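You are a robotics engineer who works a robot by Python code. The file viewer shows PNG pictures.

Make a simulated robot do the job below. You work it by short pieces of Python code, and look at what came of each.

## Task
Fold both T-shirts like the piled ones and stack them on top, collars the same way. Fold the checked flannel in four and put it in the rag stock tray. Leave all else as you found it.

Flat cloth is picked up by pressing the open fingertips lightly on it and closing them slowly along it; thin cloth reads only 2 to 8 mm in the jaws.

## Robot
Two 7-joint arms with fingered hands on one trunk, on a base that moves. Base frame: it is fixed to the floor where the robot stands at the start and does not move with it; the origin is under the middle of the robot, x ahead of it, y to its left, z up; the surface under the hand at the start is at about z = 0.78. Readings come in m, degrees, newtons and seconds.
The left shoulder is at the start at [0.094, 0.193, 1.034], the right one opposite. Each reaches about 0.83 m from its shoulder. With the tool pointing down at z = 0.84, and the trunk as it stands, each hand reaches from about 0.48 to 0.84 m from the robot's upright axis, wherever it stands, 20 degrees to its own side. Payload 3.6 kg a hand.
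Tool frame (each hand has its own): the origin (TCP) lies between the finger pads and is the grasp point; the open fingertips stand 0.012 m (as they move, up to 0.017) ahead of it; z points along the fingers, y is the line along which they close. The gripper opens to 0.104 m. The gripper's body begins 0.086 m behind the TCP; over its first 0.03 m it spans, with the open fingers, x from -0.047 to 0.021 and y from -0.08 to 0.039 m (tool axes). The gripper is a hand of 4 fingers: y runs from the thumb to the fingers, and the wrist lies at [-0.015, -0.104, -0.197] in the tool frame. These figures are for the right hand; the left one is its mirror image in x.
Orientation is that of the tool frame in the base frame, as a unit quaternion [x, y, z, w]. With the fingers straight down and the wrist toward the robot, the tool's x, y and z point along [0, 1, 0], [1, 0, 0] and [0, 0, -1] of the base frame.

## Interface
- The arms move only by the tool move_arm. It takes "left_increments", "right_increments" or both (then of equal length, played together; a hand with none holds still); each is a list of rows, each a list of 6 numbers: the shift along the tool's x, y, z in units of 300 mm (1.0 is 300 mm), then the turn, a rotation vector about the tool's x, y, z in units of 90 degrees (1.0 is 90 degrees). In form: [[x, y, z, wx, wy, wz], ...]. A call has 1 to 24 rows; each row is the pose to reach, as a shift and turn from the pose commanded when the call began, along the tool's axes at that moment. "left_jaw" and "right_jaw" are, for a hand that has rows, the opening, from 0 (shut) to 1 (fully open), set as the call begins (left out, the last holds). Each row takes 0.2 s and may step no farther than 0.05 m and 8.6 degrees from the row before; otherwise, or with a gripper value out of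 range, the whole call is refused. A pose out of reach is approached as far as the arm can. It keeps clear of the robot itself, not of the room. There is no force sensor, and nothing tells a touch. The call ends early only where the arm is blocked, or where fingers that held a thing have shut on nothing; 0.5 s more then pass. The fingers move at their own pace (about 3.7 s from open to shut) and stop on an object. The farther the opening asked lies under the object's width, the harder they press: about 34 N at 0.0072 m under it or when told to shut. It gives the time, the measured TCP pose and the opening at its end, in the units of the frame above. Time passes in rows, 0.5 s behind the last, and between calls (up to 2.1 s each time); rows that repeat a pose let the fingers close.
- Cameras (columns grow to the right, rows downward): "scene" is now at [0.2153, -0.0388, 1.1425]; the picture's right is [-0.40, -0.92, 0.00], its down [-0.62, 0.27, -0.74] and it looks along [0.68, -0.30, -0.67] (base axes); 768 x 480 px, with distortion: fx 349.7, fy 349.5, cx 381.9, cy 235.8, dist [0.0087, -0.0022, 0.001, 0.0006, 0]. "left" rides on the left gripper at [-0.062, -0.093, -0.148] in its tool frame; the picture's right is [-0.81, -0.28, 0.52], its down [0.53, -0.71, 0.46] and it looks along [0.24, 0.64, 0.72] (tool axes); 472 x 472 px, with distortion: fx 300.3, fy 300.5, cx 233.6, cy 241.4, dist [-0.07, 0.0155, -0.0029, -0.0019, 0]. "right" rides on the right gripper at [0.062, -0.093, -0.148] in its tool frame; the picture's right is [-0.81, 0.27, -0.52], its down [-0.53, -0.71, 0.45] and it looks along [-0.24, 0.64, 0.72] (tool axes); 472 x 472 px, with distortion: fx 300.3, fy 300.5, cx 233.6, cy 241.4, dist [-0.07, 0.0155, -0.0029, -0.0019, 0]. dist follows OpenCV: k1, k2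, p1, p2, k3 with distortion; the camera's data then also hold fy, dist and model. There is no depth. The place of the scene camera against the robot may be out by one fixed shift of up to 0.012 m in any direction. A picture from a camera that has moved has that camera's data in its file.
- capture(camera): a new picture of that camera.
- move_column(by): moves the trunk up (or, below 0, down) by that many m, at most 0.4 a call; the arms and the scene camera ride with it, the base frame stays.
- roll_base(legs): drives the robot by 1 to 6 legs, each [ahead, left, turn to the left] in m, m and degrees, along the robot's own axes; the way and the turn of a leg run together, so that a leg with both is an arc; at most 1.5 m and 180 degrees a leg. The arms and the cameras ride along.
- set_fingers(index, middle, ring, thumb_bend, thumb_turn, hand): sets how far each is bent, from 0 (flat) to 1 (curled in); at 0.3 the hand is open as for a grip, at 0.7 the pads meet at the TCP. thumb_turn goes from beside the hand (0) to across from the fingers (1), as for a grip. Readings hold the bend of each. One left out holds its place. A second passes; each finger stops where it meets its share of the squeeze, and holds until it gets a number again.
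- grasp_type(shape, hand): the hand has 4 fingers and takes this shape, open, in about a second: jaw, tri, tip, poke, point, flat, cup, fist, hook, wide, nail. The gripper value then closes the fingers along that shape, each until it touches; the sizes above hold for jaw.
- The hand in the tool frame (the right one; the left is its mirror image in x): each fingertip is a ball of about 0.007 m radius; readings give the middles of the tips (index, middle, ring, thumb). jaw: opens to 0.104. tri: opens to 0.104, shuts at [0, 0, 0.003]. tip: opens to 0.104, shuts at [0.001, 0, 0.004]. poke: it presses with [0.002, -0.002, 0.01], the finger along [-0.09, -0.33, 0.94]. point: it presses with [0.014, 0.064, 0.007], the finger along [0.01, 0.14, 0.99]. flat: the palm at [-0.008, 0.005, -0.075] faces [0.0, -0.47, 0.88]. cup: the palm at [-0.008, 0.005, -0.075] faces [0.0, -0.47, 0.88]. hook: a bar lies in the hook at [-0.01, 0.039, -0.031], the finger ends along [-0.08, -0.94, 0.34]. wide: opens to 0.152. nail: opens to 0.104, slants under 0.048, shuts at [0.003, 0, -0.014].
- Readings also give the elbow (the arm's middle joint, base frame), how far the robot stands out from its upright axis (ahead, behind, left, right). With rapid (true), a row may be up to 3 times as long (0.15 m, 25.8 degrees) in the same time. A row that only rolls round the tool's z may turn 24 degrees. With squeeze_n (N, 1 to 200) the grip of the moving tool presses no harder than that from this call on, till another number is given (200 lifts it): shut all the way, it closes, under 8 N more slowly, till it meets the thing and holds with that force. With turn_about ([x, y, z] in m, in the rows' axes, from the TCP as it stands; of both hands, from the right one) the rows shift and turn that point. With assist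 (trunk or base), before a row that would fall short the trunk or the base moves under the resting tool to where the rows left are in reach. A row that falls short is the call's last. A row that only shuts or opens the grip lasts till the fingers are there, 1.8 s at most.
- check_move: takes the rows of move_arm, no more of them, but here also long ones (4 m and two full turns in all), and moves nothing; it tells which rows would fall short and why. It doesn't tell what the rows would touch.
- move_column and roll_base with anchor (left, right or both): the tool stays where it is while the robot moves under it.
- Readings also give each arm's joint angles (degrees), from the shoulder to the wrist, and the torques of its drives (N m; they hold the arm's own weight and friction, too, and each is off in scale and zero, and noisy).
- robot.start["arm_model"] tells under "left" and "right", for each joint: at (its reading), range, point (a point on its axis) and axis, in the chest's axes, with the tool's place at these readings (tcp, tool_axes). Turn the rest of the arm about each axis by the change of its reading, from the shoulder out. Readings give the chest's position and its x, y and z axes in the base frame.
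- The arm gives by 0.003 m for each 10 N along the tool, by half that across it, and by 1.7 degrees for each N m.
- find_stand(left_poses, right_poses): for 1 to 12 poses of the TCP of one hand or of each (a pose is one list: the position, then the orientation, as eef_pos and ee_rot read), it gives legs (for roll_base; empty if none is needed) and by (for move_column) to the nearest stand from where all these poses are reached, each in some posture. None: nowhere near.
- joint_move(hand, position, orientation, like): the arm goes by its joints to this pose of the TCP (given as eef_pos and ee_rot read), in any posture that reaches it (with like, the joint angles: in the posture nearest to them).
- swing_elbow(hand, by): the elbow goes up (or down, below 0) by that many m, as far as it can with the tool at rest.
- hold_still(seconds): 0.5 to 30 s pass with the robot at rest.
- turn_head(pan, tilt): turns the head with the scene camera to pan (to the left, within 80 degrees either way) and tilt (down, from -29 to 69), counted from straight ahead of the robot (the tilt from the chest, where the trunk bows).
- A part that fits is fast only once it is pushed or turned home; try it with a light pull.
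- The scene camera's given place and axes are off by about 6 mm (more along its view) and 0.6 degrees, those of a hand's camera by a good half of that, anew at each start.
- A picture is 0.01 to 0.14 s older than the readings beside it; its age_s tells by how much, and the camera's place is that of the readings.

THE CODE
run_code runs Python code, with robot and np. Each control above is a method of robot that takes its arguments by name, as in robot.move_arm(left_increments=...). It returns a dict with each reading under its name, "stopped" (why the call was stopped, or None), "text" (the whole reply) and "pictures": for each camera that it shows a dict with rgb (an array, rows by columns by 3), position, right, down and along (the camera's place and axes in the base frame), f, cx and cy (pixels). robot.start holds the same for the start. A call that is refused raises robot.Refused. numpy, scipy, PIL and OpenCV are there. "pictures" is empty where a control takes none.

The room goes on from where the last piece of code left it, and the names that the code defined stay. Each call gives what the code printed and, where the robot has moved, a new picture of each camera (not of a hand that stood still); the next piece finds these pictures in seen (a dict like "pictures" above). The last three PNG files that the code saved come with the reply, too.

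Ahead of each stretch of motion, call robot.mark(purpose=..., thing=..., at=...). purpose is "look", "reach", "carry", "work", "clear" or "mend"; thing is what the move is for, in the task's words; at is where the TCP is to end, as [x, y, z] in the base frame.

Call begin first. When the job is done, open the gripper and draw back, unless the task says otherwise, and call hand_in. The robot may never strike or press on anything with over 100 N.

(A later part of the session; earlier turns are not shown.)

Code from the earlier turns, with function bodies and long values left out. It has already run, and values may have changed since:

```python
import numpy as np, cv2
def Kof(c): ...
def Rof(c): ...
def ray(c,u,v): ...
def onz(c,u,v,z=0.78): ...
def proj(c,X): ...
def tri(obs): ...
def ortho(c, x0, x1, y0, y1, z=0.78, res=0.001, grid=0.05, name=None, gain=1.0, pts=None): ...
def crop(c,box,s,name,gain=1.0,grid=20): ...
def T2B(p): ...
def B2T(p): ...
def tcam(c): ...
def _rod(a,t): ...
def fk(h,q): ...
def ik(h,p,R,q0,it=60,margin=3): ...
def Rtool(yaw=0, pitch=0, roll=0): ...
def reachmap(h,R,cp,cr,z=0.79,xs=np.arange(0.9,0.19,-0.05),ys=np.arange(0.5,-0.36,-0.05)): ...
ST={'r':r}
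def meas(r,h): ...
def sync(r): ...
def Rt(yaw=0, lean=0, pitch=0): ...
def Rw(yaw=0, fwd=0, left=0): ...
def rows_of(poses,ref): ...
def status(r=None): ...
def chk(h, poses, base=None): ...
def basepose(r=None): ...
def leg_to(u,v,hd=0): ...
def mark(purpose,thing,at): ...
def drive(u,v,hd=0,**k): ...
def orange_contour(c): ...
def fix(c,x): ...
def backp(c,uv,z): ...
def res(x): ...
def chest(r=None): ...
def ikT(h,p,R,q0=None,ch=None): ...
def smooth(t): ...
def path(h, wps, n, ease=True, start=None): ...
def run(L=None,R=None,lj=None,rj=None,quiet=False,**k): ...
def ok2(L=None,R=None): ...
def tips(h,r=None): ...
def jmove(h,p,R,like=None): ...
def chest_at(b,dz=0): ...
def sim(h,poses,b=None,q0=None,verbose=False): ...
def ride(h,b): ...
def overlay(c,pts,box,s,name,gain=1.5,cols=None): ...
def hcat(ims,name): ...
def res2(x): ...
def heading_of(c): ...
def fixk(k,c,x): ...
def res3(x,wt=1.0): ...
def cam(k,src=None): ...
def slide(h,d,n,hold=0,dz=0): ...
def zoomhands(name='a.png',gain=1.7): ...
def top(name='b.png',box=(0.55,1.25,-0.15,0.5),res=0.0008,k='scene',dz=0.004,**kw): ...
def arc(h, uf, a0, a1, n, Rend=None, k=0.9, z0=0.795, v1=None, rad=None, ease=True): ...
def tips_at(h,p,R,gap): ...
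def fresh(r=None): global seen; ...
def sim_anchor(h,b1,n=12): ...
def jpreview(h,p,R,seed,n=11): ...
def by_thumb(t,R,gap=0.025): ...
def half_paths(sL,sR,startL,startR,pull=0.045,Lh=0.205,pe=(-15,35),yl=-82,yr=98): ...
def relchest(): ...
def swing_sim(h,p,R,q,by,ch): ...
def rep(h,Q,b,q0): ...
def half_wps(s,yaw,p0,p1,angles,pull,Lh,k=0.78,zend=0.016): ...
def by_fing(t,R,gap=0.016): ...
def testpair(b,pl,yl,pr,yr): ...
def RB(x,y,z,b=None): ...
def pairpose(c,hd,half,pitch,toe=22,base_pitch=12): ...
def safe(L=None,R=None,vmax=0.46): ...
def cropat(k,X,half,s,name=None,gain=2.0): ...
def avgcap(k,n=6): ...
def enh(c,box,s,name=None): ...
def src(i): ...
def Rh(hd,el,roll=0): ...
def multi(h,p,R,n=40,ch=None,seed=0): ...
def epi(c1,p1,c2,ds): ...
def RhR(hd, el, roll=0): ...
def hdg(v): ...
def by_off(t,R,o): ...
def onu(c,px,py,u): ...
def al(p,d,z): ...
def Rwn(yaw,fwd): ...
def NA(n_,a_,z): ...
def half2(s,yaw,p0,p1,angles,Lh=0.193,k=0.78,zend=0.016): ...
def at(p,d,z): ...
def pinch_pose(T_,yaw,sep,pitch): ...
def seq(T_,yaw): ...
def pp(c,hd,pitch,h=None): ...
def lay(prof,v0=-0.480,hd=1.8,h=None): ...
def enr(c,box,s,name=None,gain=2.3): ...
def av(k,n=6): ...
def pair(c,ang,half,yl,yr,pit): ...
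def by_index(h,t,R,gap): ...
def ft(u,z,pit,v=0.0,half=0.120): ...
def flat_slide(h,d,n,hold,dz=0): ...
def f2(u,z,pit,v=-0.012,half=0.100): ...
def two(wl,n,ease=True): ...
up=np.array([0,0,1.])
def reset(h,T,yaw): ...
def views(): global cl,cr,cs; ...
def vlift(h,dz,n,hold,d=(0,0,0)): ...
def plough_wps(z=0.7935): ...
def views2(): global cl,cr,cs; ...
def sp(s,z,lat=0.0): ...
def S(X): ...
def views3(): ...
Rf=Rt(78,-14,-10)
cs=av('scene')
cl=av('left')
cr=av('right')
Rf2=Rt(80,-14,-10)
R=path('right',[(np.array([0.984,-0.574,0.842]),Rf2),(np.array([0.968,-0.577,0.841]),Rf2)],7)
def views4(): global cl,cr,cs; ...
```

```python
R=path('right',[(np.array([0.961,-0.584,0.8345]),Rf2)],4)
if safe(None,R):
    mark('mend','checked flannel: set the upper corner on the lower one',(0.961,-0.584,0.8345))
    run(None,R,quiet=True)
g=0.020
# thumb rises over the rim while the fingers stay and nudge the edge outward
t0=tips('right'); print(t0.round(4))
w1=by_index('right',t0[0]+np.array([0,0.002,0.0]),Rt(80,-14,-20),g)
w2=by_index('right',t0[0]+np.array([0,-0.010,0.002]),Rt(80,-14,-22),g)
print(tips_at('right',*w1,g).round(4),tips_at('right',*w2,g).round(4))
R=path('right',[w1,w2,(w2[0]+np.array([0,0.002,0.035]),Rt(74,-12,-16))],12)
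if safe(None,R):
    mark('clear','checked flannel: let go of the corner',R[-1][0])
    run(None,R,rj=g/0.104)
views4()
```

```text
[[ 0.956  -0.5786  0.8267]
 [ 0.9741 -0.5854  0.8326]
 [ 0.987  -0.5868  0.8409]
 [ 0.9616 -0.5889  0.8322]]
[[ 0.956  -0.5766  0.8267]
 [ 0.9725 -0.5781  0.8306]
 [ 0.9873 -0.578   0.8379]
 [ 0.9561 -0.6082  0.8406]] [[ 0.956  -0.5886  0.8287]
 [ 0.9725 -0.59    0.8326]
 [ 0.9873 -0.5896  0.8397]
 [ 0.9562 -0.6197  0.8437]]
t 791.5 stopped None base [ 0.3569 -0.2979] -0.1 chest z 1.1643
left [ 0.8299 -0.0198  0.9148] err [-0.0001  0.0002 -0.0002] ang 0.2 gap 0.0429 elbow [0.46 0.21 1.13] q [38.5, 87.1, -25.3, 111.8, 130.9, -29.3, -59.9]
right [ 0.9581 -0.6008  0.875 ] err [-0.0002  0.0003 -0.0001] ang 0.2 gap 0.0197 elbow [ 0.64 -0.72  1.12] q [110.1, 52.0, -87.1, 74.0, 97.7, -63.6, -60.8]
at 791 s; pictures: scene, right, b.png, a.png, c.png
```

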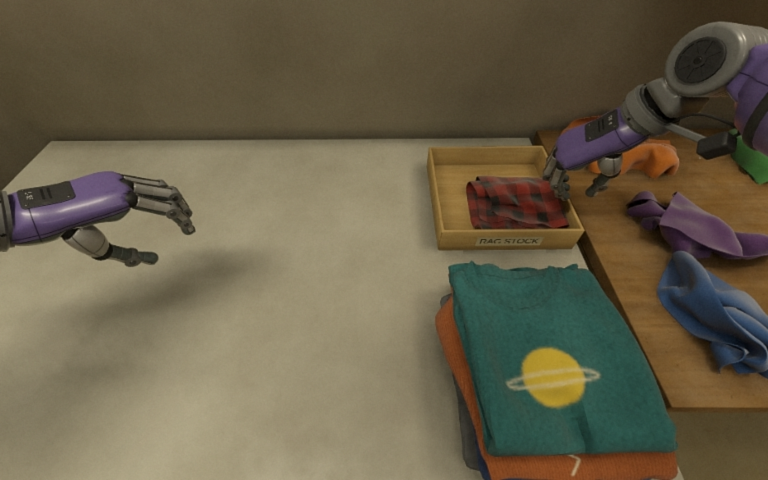

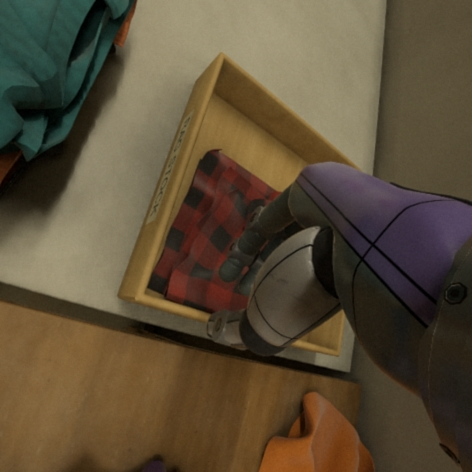

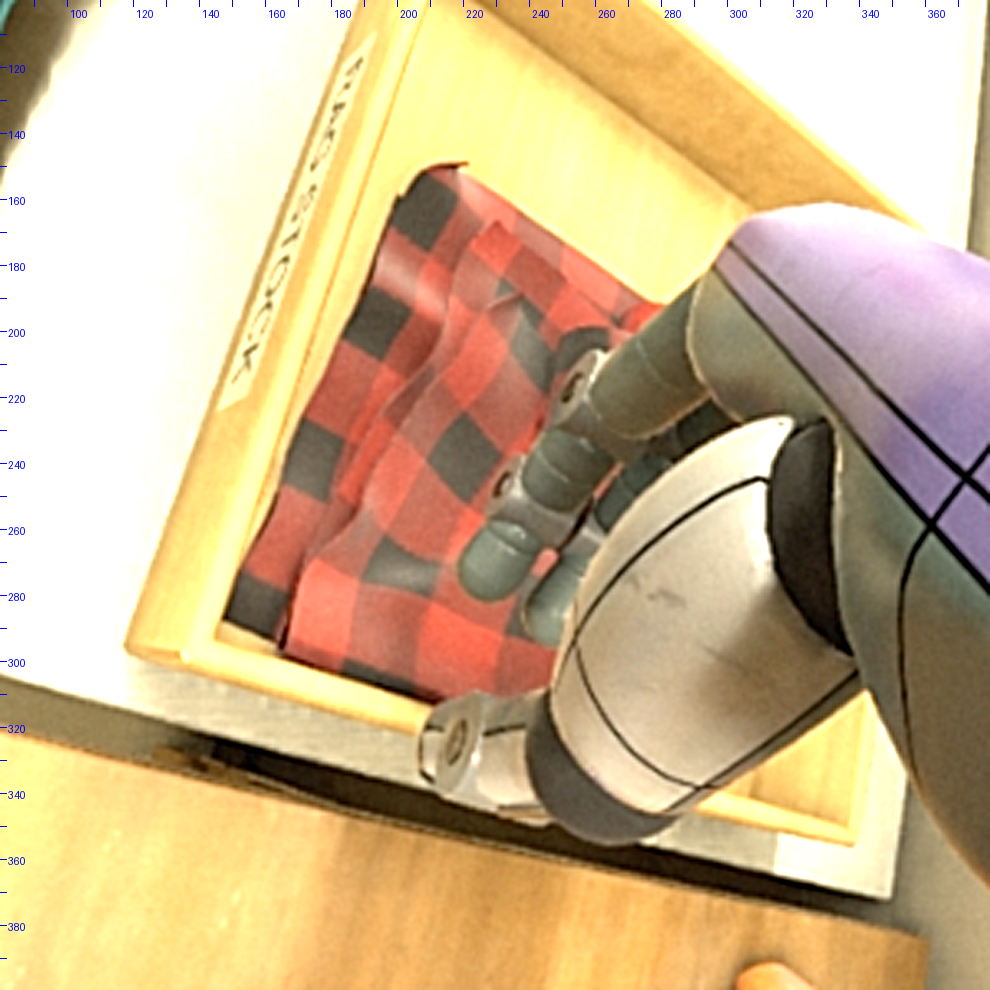

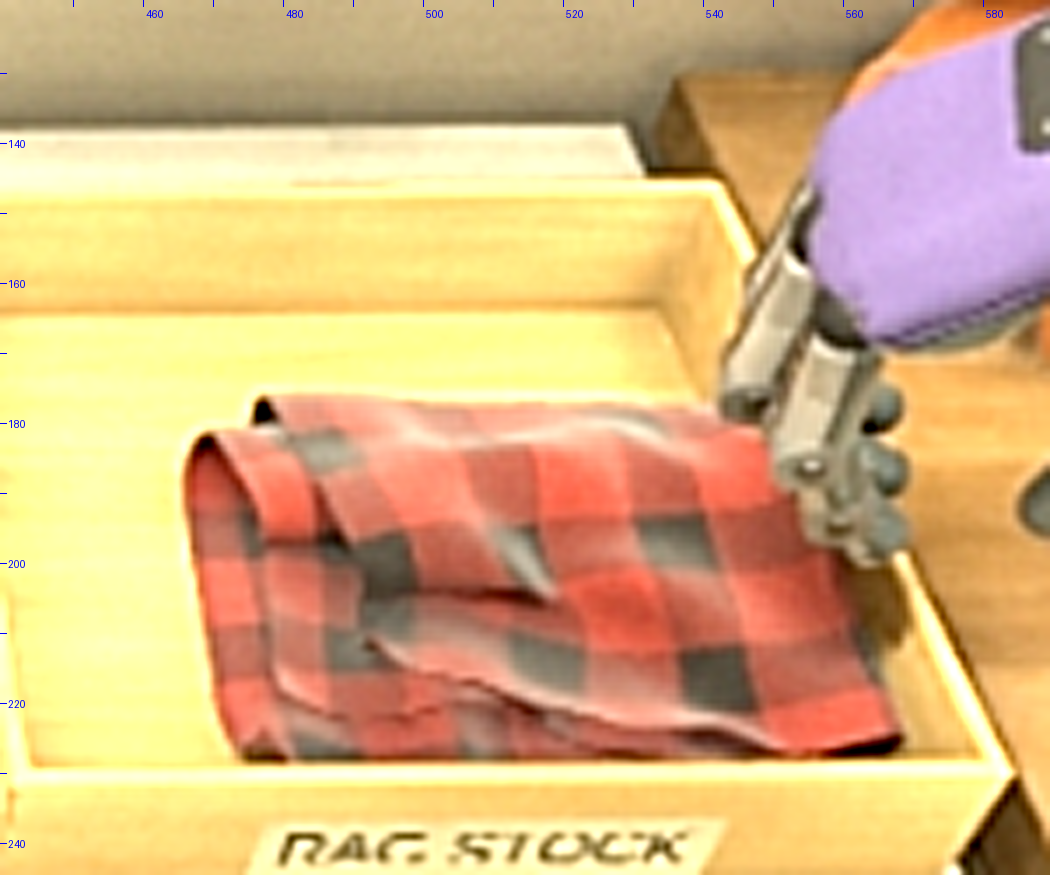

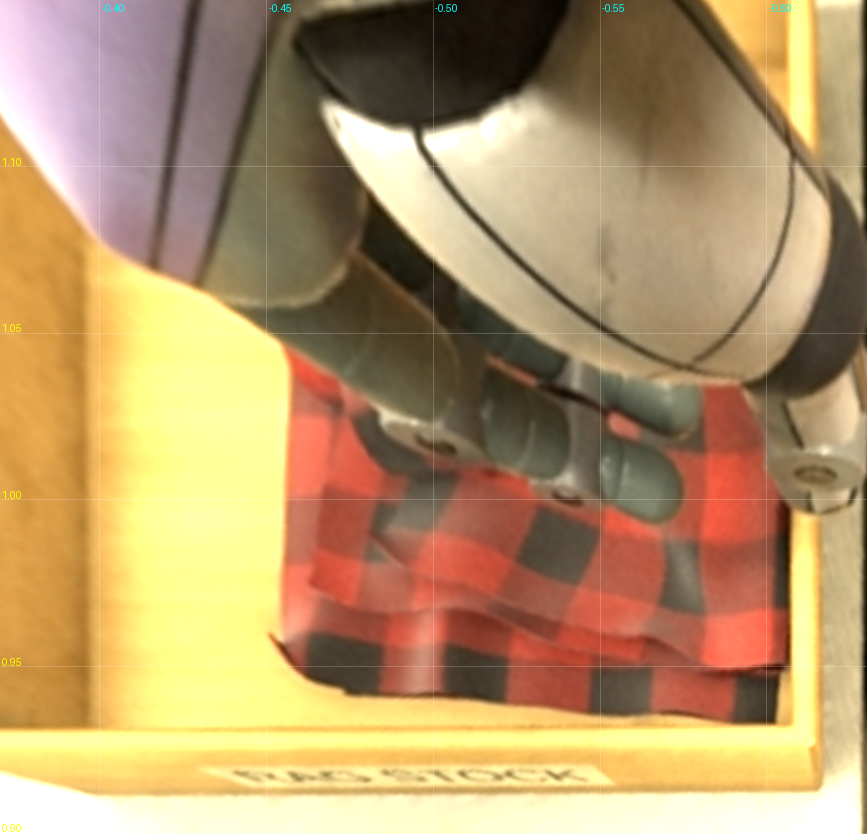

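```python
g=0.088; Rd=Rt(0,0,19)
TD=np.array([0.999,-0.491,0.7990])
w=by_thumb(TD,Rd,g); print(w[0],tips_at('right',*w,g).round(4))
R=path('right',[(np.array([0.99,-0.555,0.895]),Rt(40,-6,2)),(w[0]+0.055*up,Rt(5,0,17)),(w[0]+0.022*up,Rd)],20)
ok=safe(None,R); E,EL,q=sim('right',R); print(ok,q[-1].round(0),EL[-1])
if ok:
    mark('mend','checked flannel: left corners of the upper half',w[0])
    run(None,R,rj=g/0.104)
cs=av('scene'); cl=av('left'); cr=av('right')
enr(cs,(440,120,590,245),7,'a.png',gain=2.6); enr(cr,(40,200,340,472),3.3,'b.png',gain=2.8)
ortho(cr,0.90,1.15,-0.63,-0.37,z=0.796,res=0.0003,gain=2.6,name='c.png',pts=[TD])
```

```text
[ 1.0462 -0.491   0.8184] [[ 1.0958 -0.485   0.8313]
 [ 1.0958 -0.502   0.8313]
 [ 1.0945 -0.518   0.835 ]
 [ 0.999  -0.491   0.799 ]]
True [ 94.  42. -82.  86.  20. -46.  69.] [ 0.6587 -0.6787  1.0523]
t 795.9 stopped None base [ 0.3569 -0.2979] -0.1 chest z 1.1647
left [ 0.8299 -0.0197  0.9148] err [-0.0001  0.0003 -0.0002] ang 0.2 gap 0.0429 elbow [0.46 0.21 1.13] q [38.5, 87.1, -25.3, 111.8, 130.8, -29.3, -59.9]
right [ 1.046  -0.4907  0.84  ] err [-0.0002  0.0003 -0.0004] ang 0.2 gap 0.0893 elbow [ 0.66 -0.68  1.05] q [93.0, 42.2, -80.1, 85.4, 20.4, -46.4, 68.1]
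at 796 s; pictures: scene, right, a.png, b.png, c.png
```

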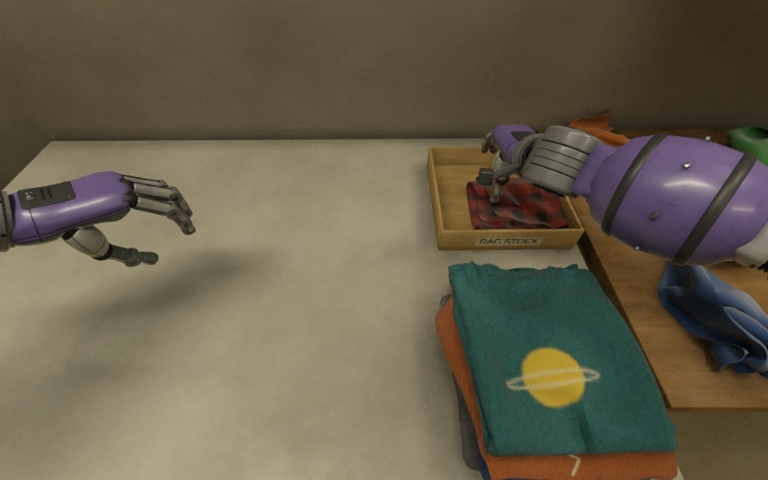

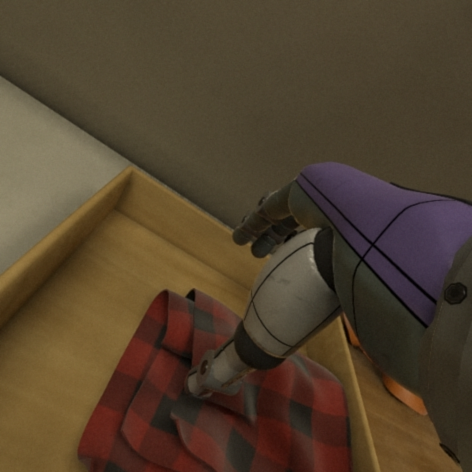

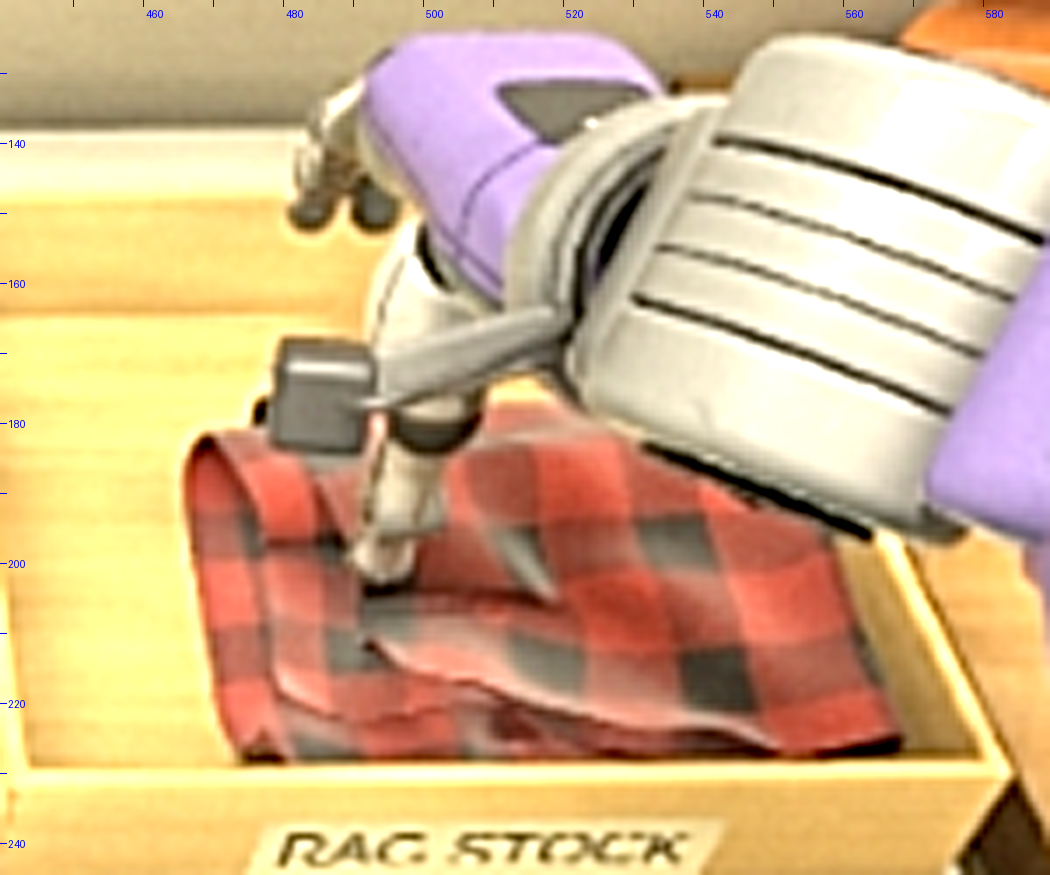

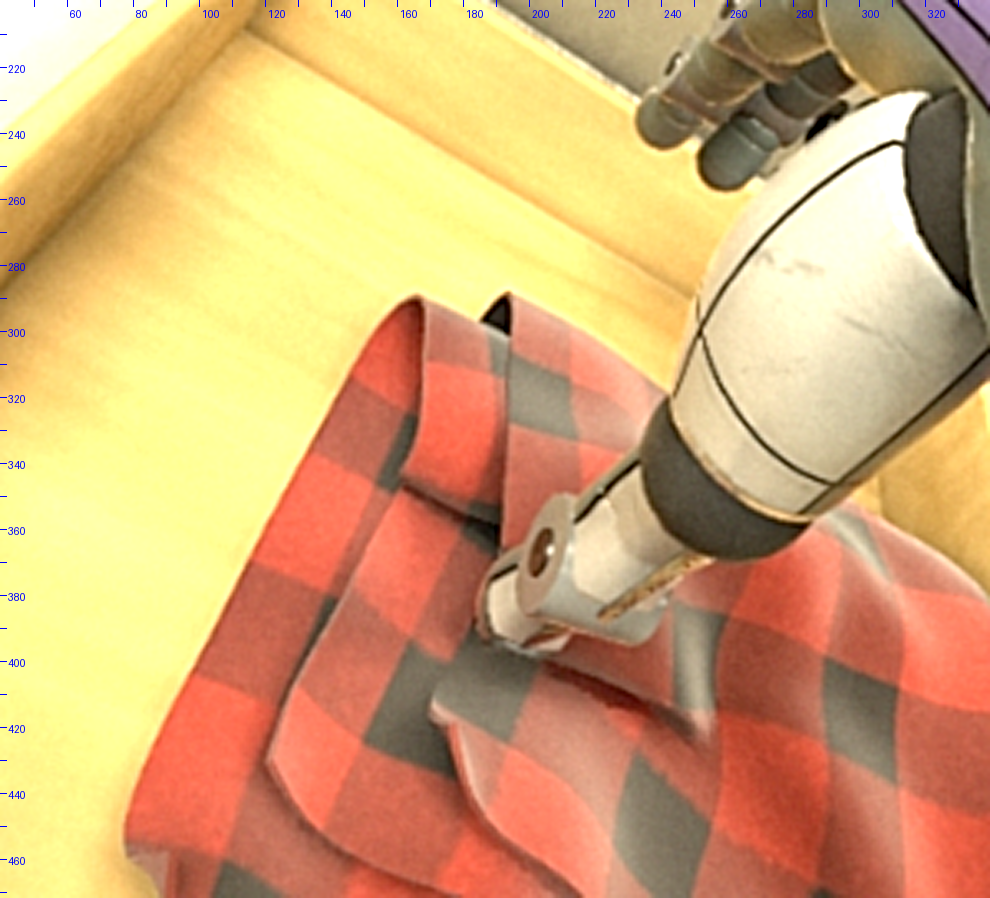

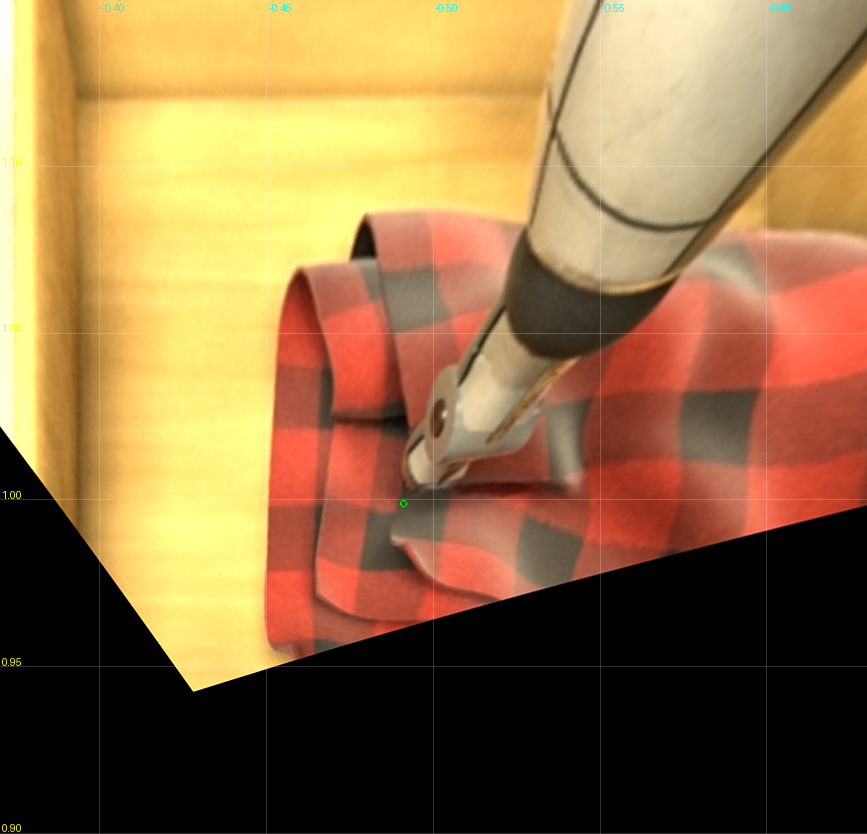

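```python
import inspect
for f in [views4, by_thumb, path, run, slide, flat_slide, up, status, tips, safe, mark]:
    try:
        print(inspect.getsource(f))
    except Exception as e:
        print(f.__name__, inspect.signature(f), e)
views4()
status() if True else None
```

```text
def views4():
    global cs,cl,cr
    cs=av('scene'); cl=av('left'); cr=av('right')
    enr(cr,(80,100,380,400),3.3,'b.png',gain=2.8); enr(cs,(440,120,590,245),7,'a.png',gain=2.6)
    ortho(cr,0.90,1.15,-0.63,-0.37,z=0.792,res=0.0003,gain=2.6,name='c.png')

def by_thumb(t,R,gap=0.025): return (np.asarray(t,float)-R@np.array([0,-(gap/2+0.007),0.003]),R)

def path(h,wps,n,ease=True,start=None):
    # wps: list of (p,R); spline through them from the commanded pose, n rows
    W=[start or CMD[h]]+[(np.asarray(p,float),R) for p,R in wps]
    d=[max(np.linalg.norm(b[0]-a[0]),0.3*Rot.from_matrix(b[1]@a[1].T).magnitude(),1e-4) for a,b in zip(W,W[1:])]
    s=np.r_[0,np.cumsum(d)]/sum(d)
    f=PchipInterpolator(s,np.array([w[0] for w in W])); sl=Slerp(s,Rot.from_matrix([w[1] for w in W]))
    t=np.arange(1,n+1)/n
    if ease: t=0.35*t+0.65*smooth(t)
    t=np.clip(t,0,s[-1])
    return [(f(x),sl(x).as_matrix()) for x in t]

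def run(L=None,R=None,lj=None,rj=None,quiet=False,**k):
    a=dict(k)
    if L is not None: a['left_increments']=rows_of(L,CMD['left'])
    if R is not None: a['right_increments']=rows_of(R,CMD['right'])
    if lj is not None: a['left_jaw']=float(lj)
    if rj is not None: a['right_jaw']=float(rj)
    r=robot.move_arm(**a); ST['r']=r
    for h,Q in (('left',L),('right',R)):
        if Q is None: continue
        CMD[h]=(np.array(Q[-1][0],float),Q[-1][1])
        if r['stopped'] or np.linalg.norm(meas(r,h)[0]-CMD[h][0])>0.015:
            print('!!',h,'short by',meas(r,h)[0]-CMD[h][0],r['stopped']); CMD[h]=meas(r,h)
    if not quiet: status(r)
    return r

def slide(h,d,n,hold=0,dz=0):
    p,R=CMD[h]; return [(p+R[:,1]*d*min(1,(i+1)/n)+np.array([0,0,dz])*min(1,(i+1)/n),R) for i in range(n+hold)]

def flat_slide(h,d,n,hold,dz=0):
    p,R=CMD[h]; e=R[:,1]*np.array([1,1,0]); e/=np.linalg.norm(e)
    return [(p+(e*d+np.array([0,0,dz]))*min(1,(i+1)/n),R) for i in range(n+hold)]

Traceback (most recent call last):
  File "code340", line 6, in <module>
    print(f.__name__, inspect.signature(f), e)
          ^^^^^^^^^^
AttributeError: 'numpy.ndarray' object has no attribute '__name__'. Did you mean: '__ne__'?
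at 796 s; pictures: none, as the robot has not moved
```

```python
views4()
status(ST['r']); print(tips('right'))
```

```text
t 795.9 stopped None base [ 0.3569 -0.2979] -0.1 chest z 1.1647
left [ 0.8299 -0.0197  0.9148] err [-0.0001  0.0003 -0.0002] ang 0.2 gap 0.0429 elbow [0.46 0.21 1.13] q [38.5, 87.1, -25.3, 111.8, 130.8, -29.3, -59.9]
right [ 1.046  -0.4907  0.84  ] err [-0.0002  0.0003 -0.0004] ang 0.2 gap 0.0893 elbow [ 0.66 -0.68  1.05] q [93.0, 42.2, -80.1, 85.4, 20.4, -46.4, 68.1]
[[ 1.0956 -0.484   0.8527]
 [ 1.0954 -0.5019  0.8528]
 [ 1.0945 -0.518   0.8562]
 [ 0.9977 -0.4904  0.82  ]]
at 796 s; pictures: b.png, a.png, c.png
```

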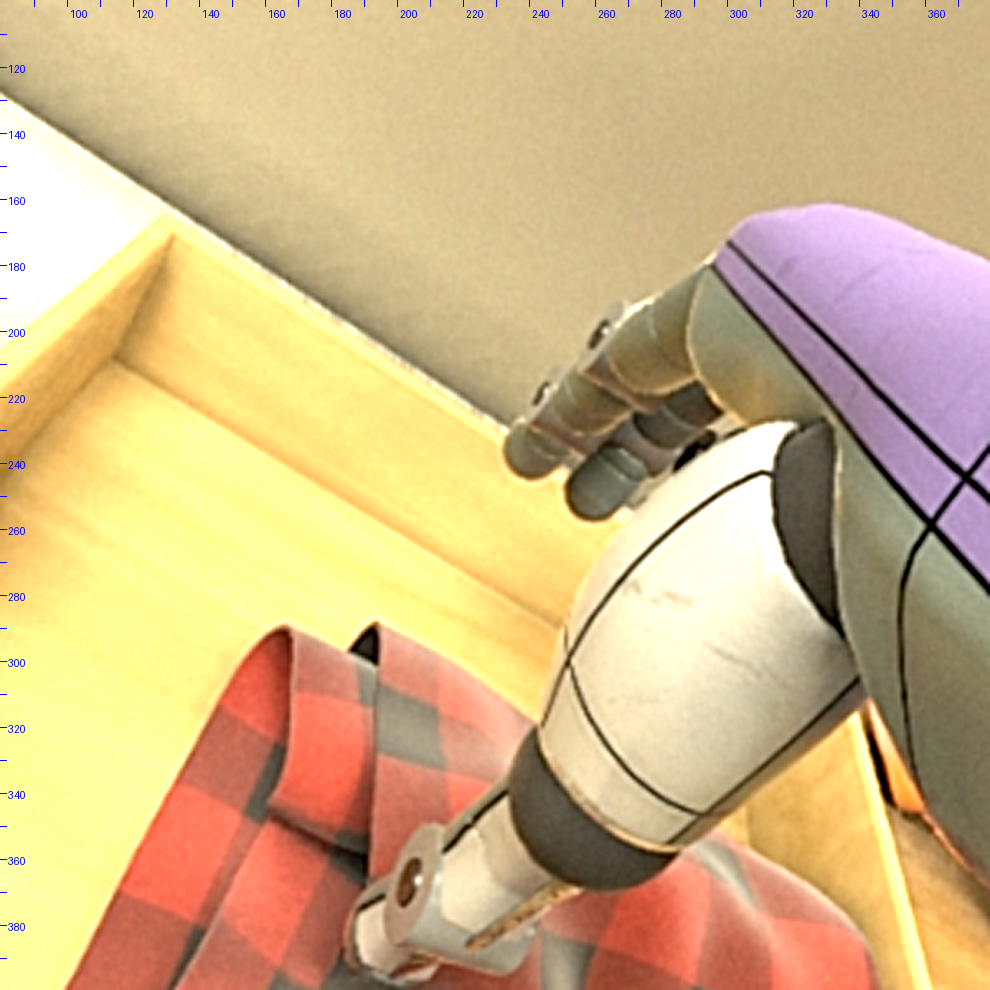

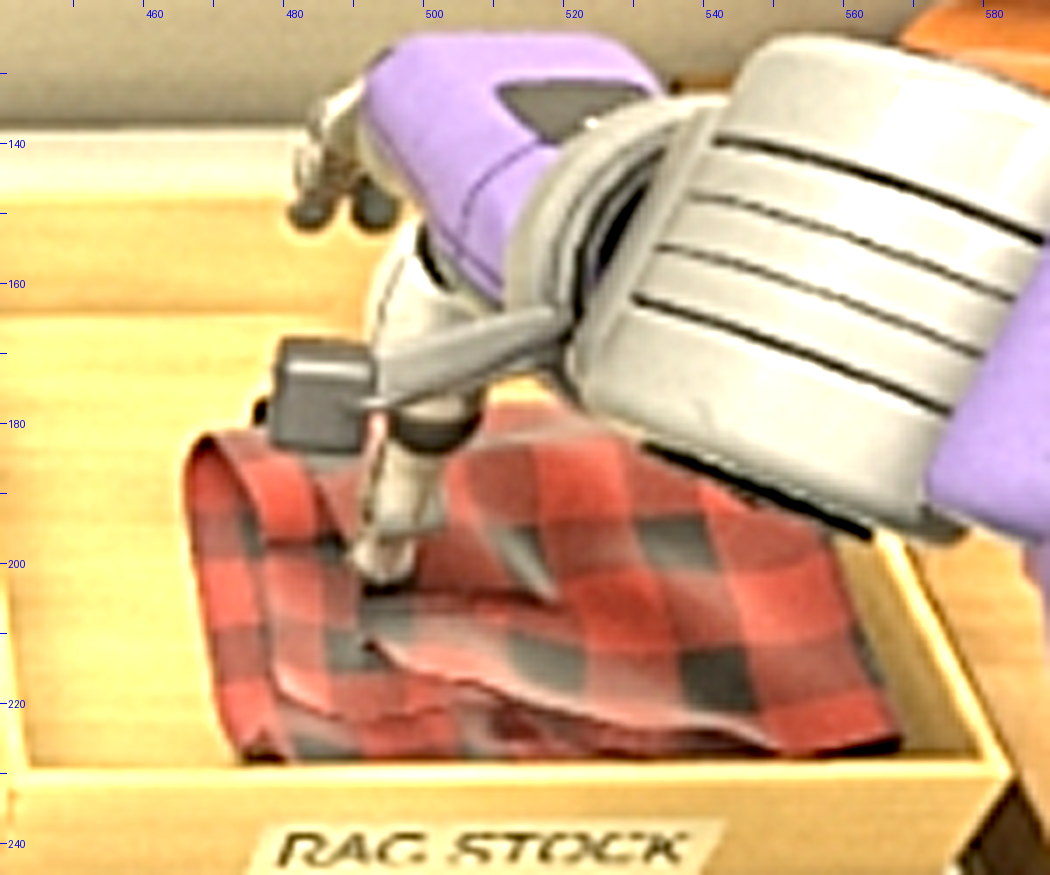

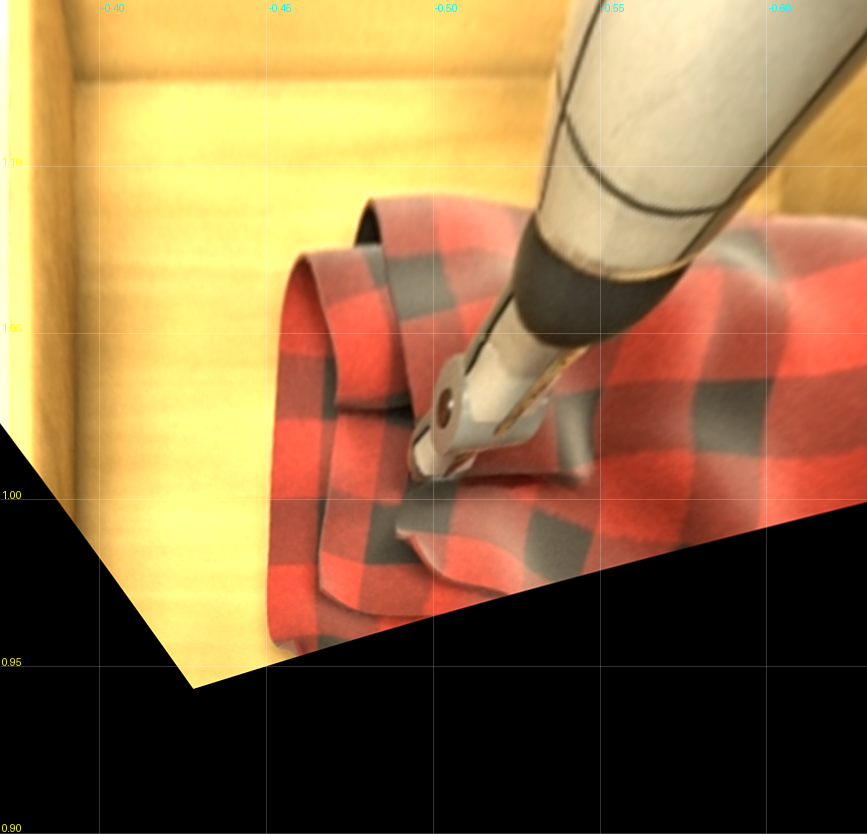

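```python
Rd=Rt(0,0,19)
T0=np.array([0.990,-0.501,0.7990])
p1=by_thumb(T0+[0,0,0.008],Rd,0.088); p2=by_thumb(T0,Rd,0.088)
mark('reach','checked flannel',p2[0])
Q=path('right',[p1,p2],5)
if safe(None,Q): run(R=Q)
print(tips('right'))
views4()
```

```text
t 797.3 stopped None base [ 0.3569 -0.2979] -0.1 chest z 1.1647
left [ 0.8299 -0.0198  0.9149] err [-0.0001  0.0002 -0.0001] ang 0.2 gap 0.0429 elbow [0.46 0.21 1.13] q [38.5, 87.1, -25.3, 111.8, 130.8, -29.3, -59.9]
right [ 1.0369 -0.5007  0.8187] err [-0.0003  0.0003  0.0003] ang 0.3 gap 0.0893 elbow [ 0.65 -0.68  1.04] q [89.9, 43.4, -79.6, 85.5, 17.4, -44.4, 69.7]
[[ 1.0865 -0.494   0.8314]
 [ 1.0863 -0.5119  0.8315]
 [ 1.0854 -0.528   0.8349]
 [ 0.9886 -0.5004  0.7988]]
at 797 s; pictures: scene, right, b.png, a.png, c.png
```

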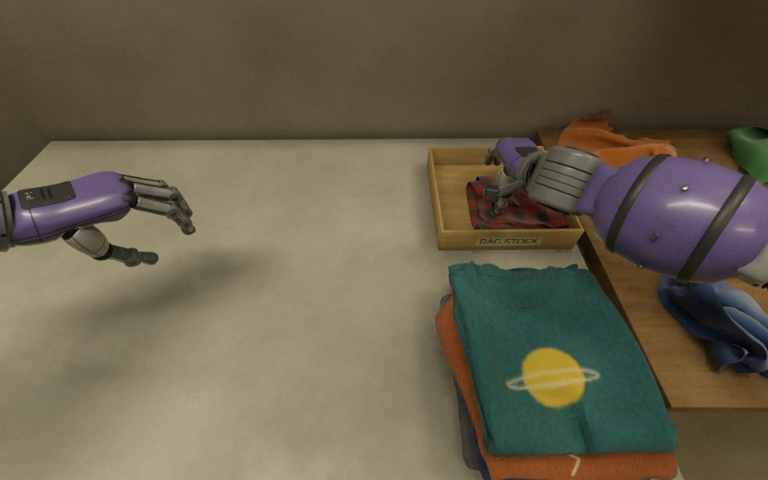

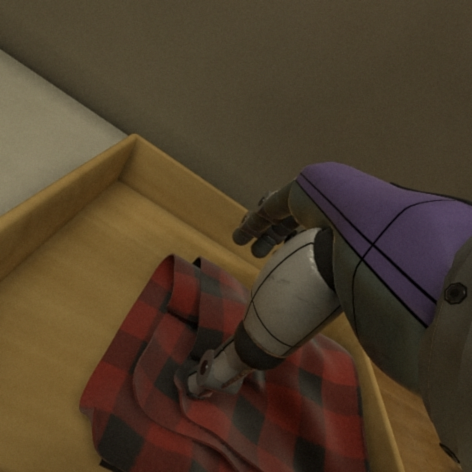

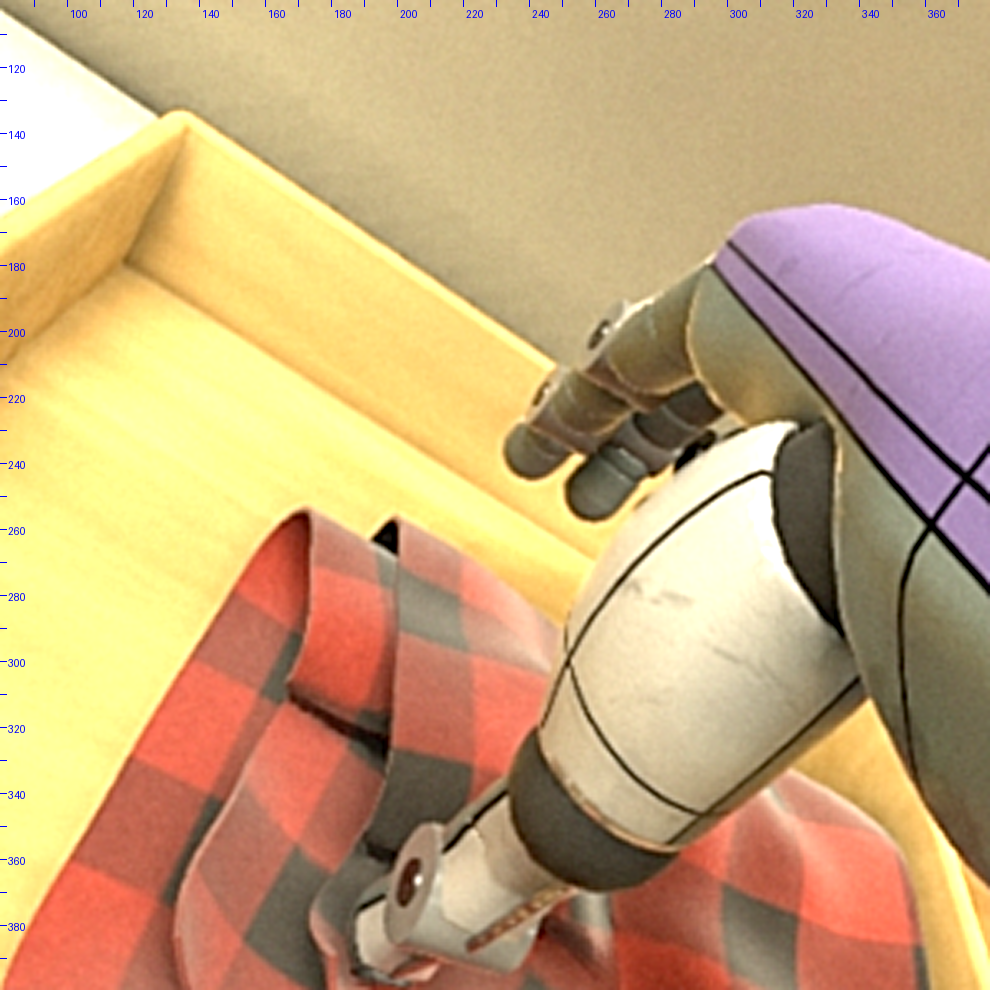

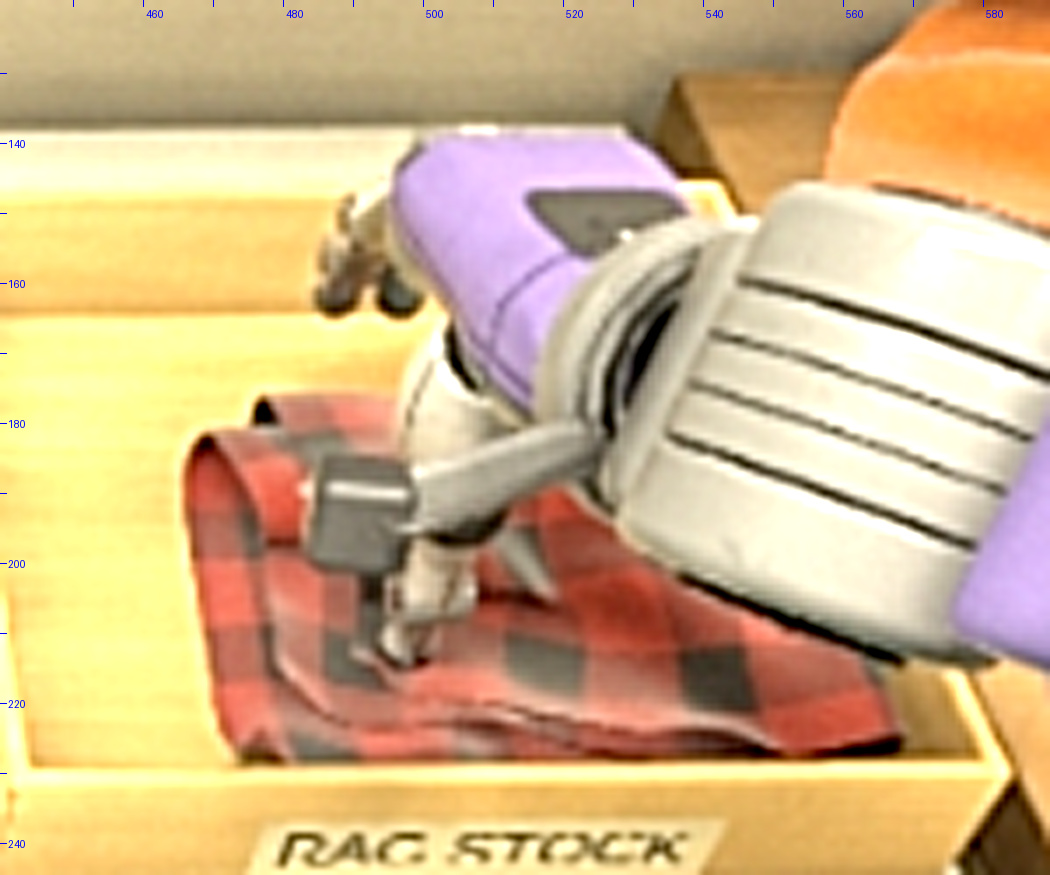

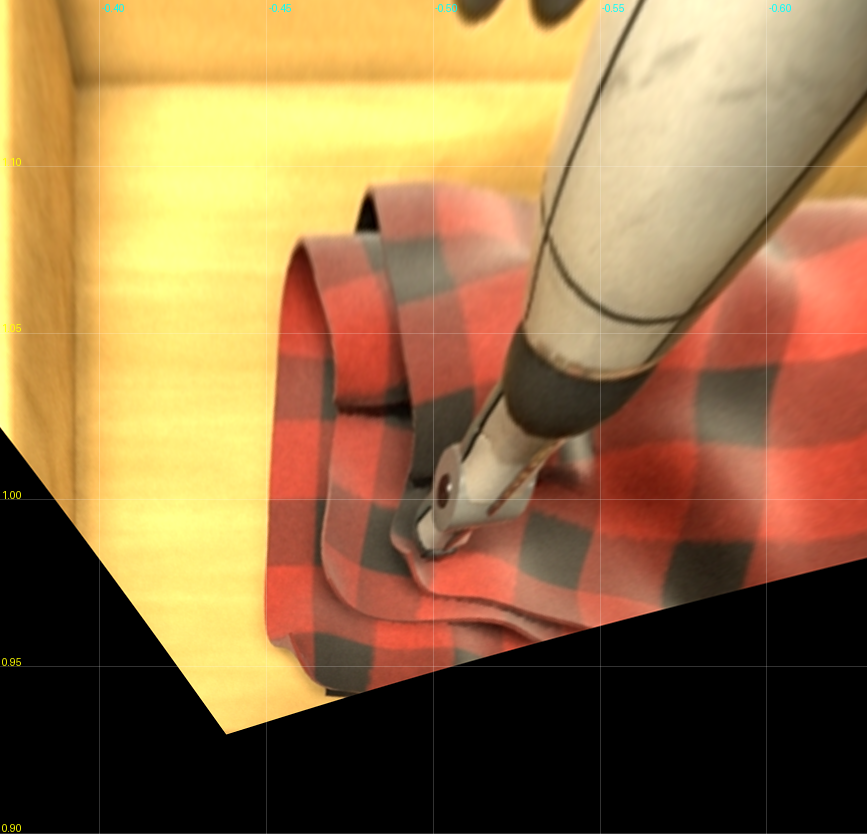

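```python
T1=np.array([0.962,-0.488,0.7990])
p=by_thumb(T1,Rd,0.088)
mark('work','checked flannel',p[0])
Q=path('right',[p],7)
if safe(None,Q): run(R=Q)
print(tips('right'))
views4()
```

```text
t 799.2 stopped None base [ 0.3569 -0.2979] -0.1 chest z 1.1641
left [ 0.8299 -0.0198  0.9149] err [-0.0001  0.0002 -0.0001] ang 0.2 gap 0.0429 elbow [0.46 0.21 1.13] q [38.5, 87.2, -25.3, 111.9, 130.9, -29.3, -59.9]
right [ 1.0088 -0.4874  0.8189] err [-0.0004  0.0006  0.0005] ang 0.3 gap 0.0858 elbow [ 0.64 -0.69  1.04] q [88.8, 45.7, -80.5, 93.6, 14.0, -49.4, 74.1]
[[ 1.0584 -0.4807  0.8316]
 [ 1.0582 -0.4986  0.8317]
 [ 1.0573 -0.5147  0.8351]
 [ 0.9604 -0.4879  0.7997]]
at 799 s; pictures: scene, right, b.png, a.png, c.png
```

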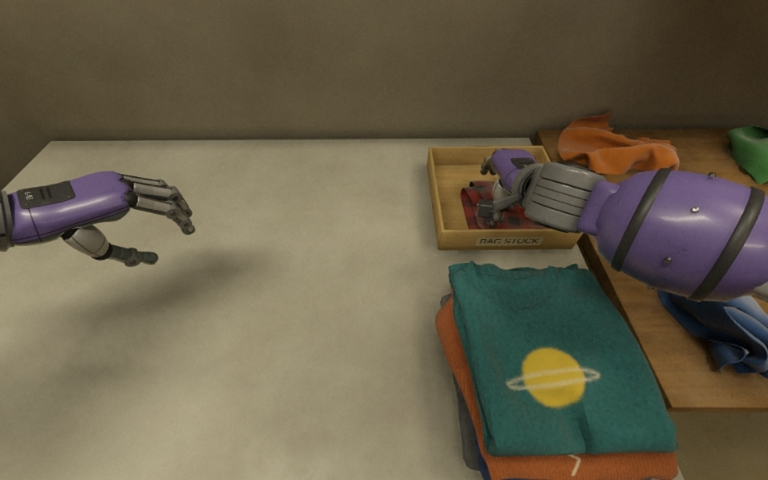

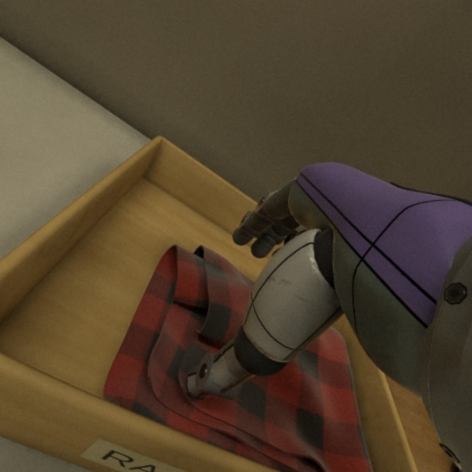

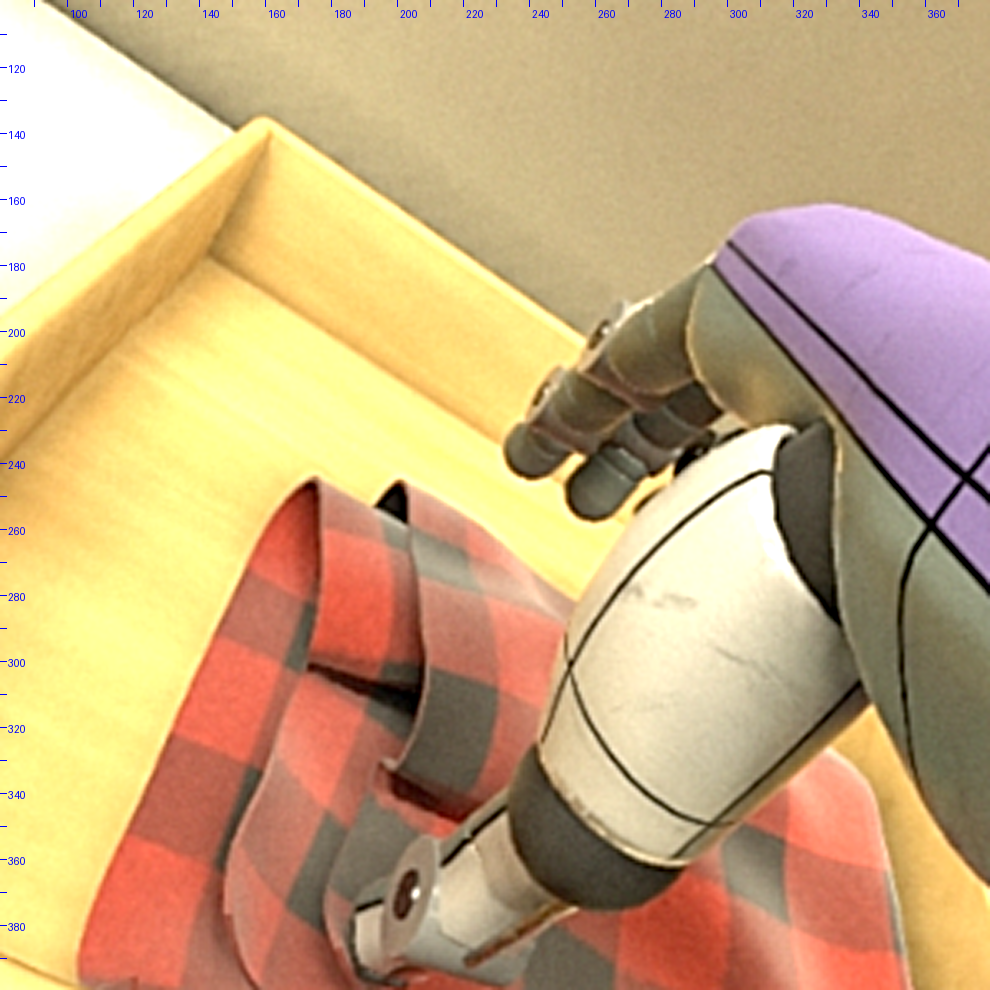

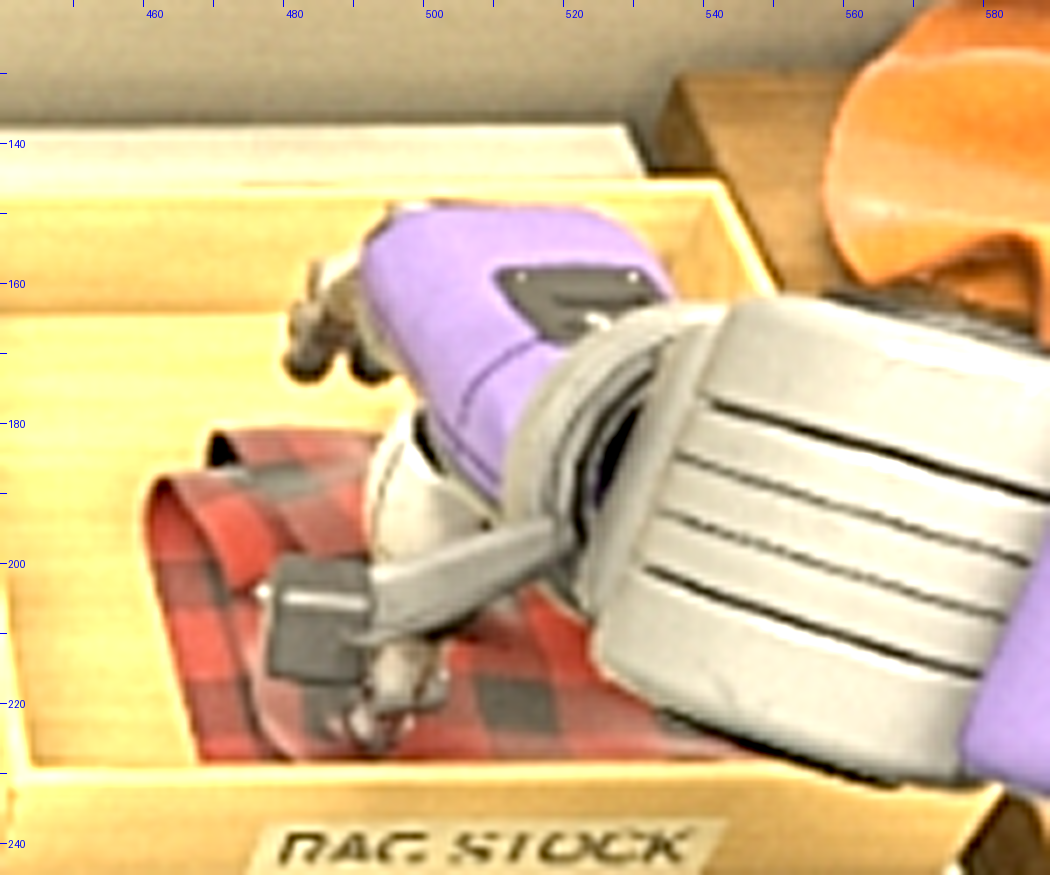

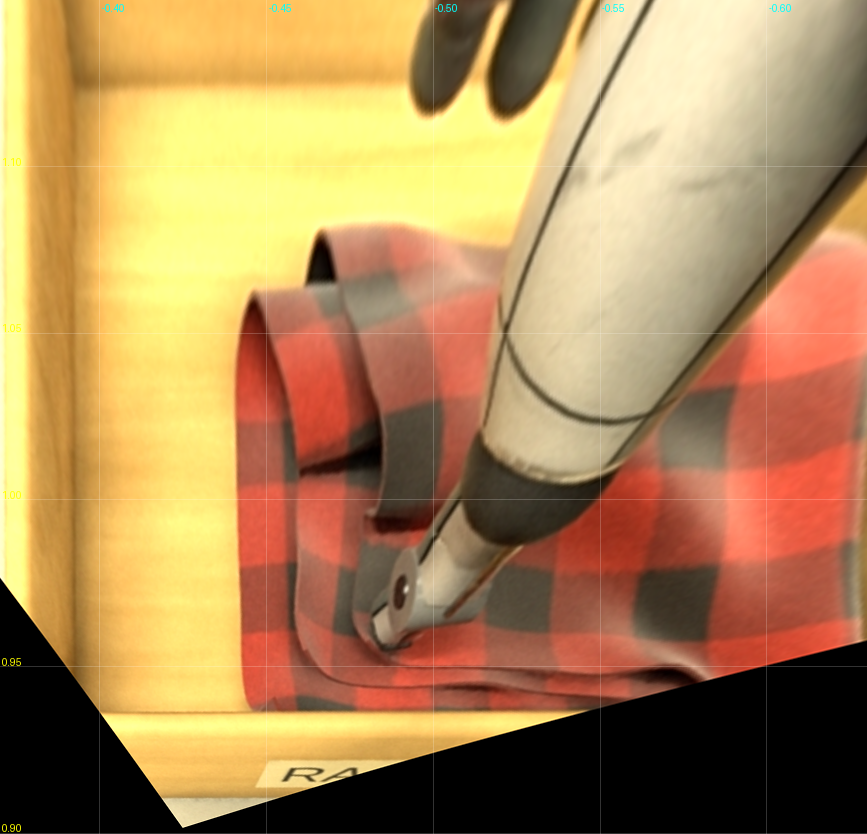

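```python
c=proj(cl,np.array([1.0,-0.5,0.795])); print(c)
x,y=np.ravel(c)[:2]
enr(cl,(int(x-60),int(y-60),int(x+60),int(y+60)),8,'a.png',gain=2.6)
enr(cr,(80,220,400,472),3.3,'b.png',gain=2.8)
```

```text
[[326.6527 135.1477]]
at 799 s; pictures: a.png, b.png
```

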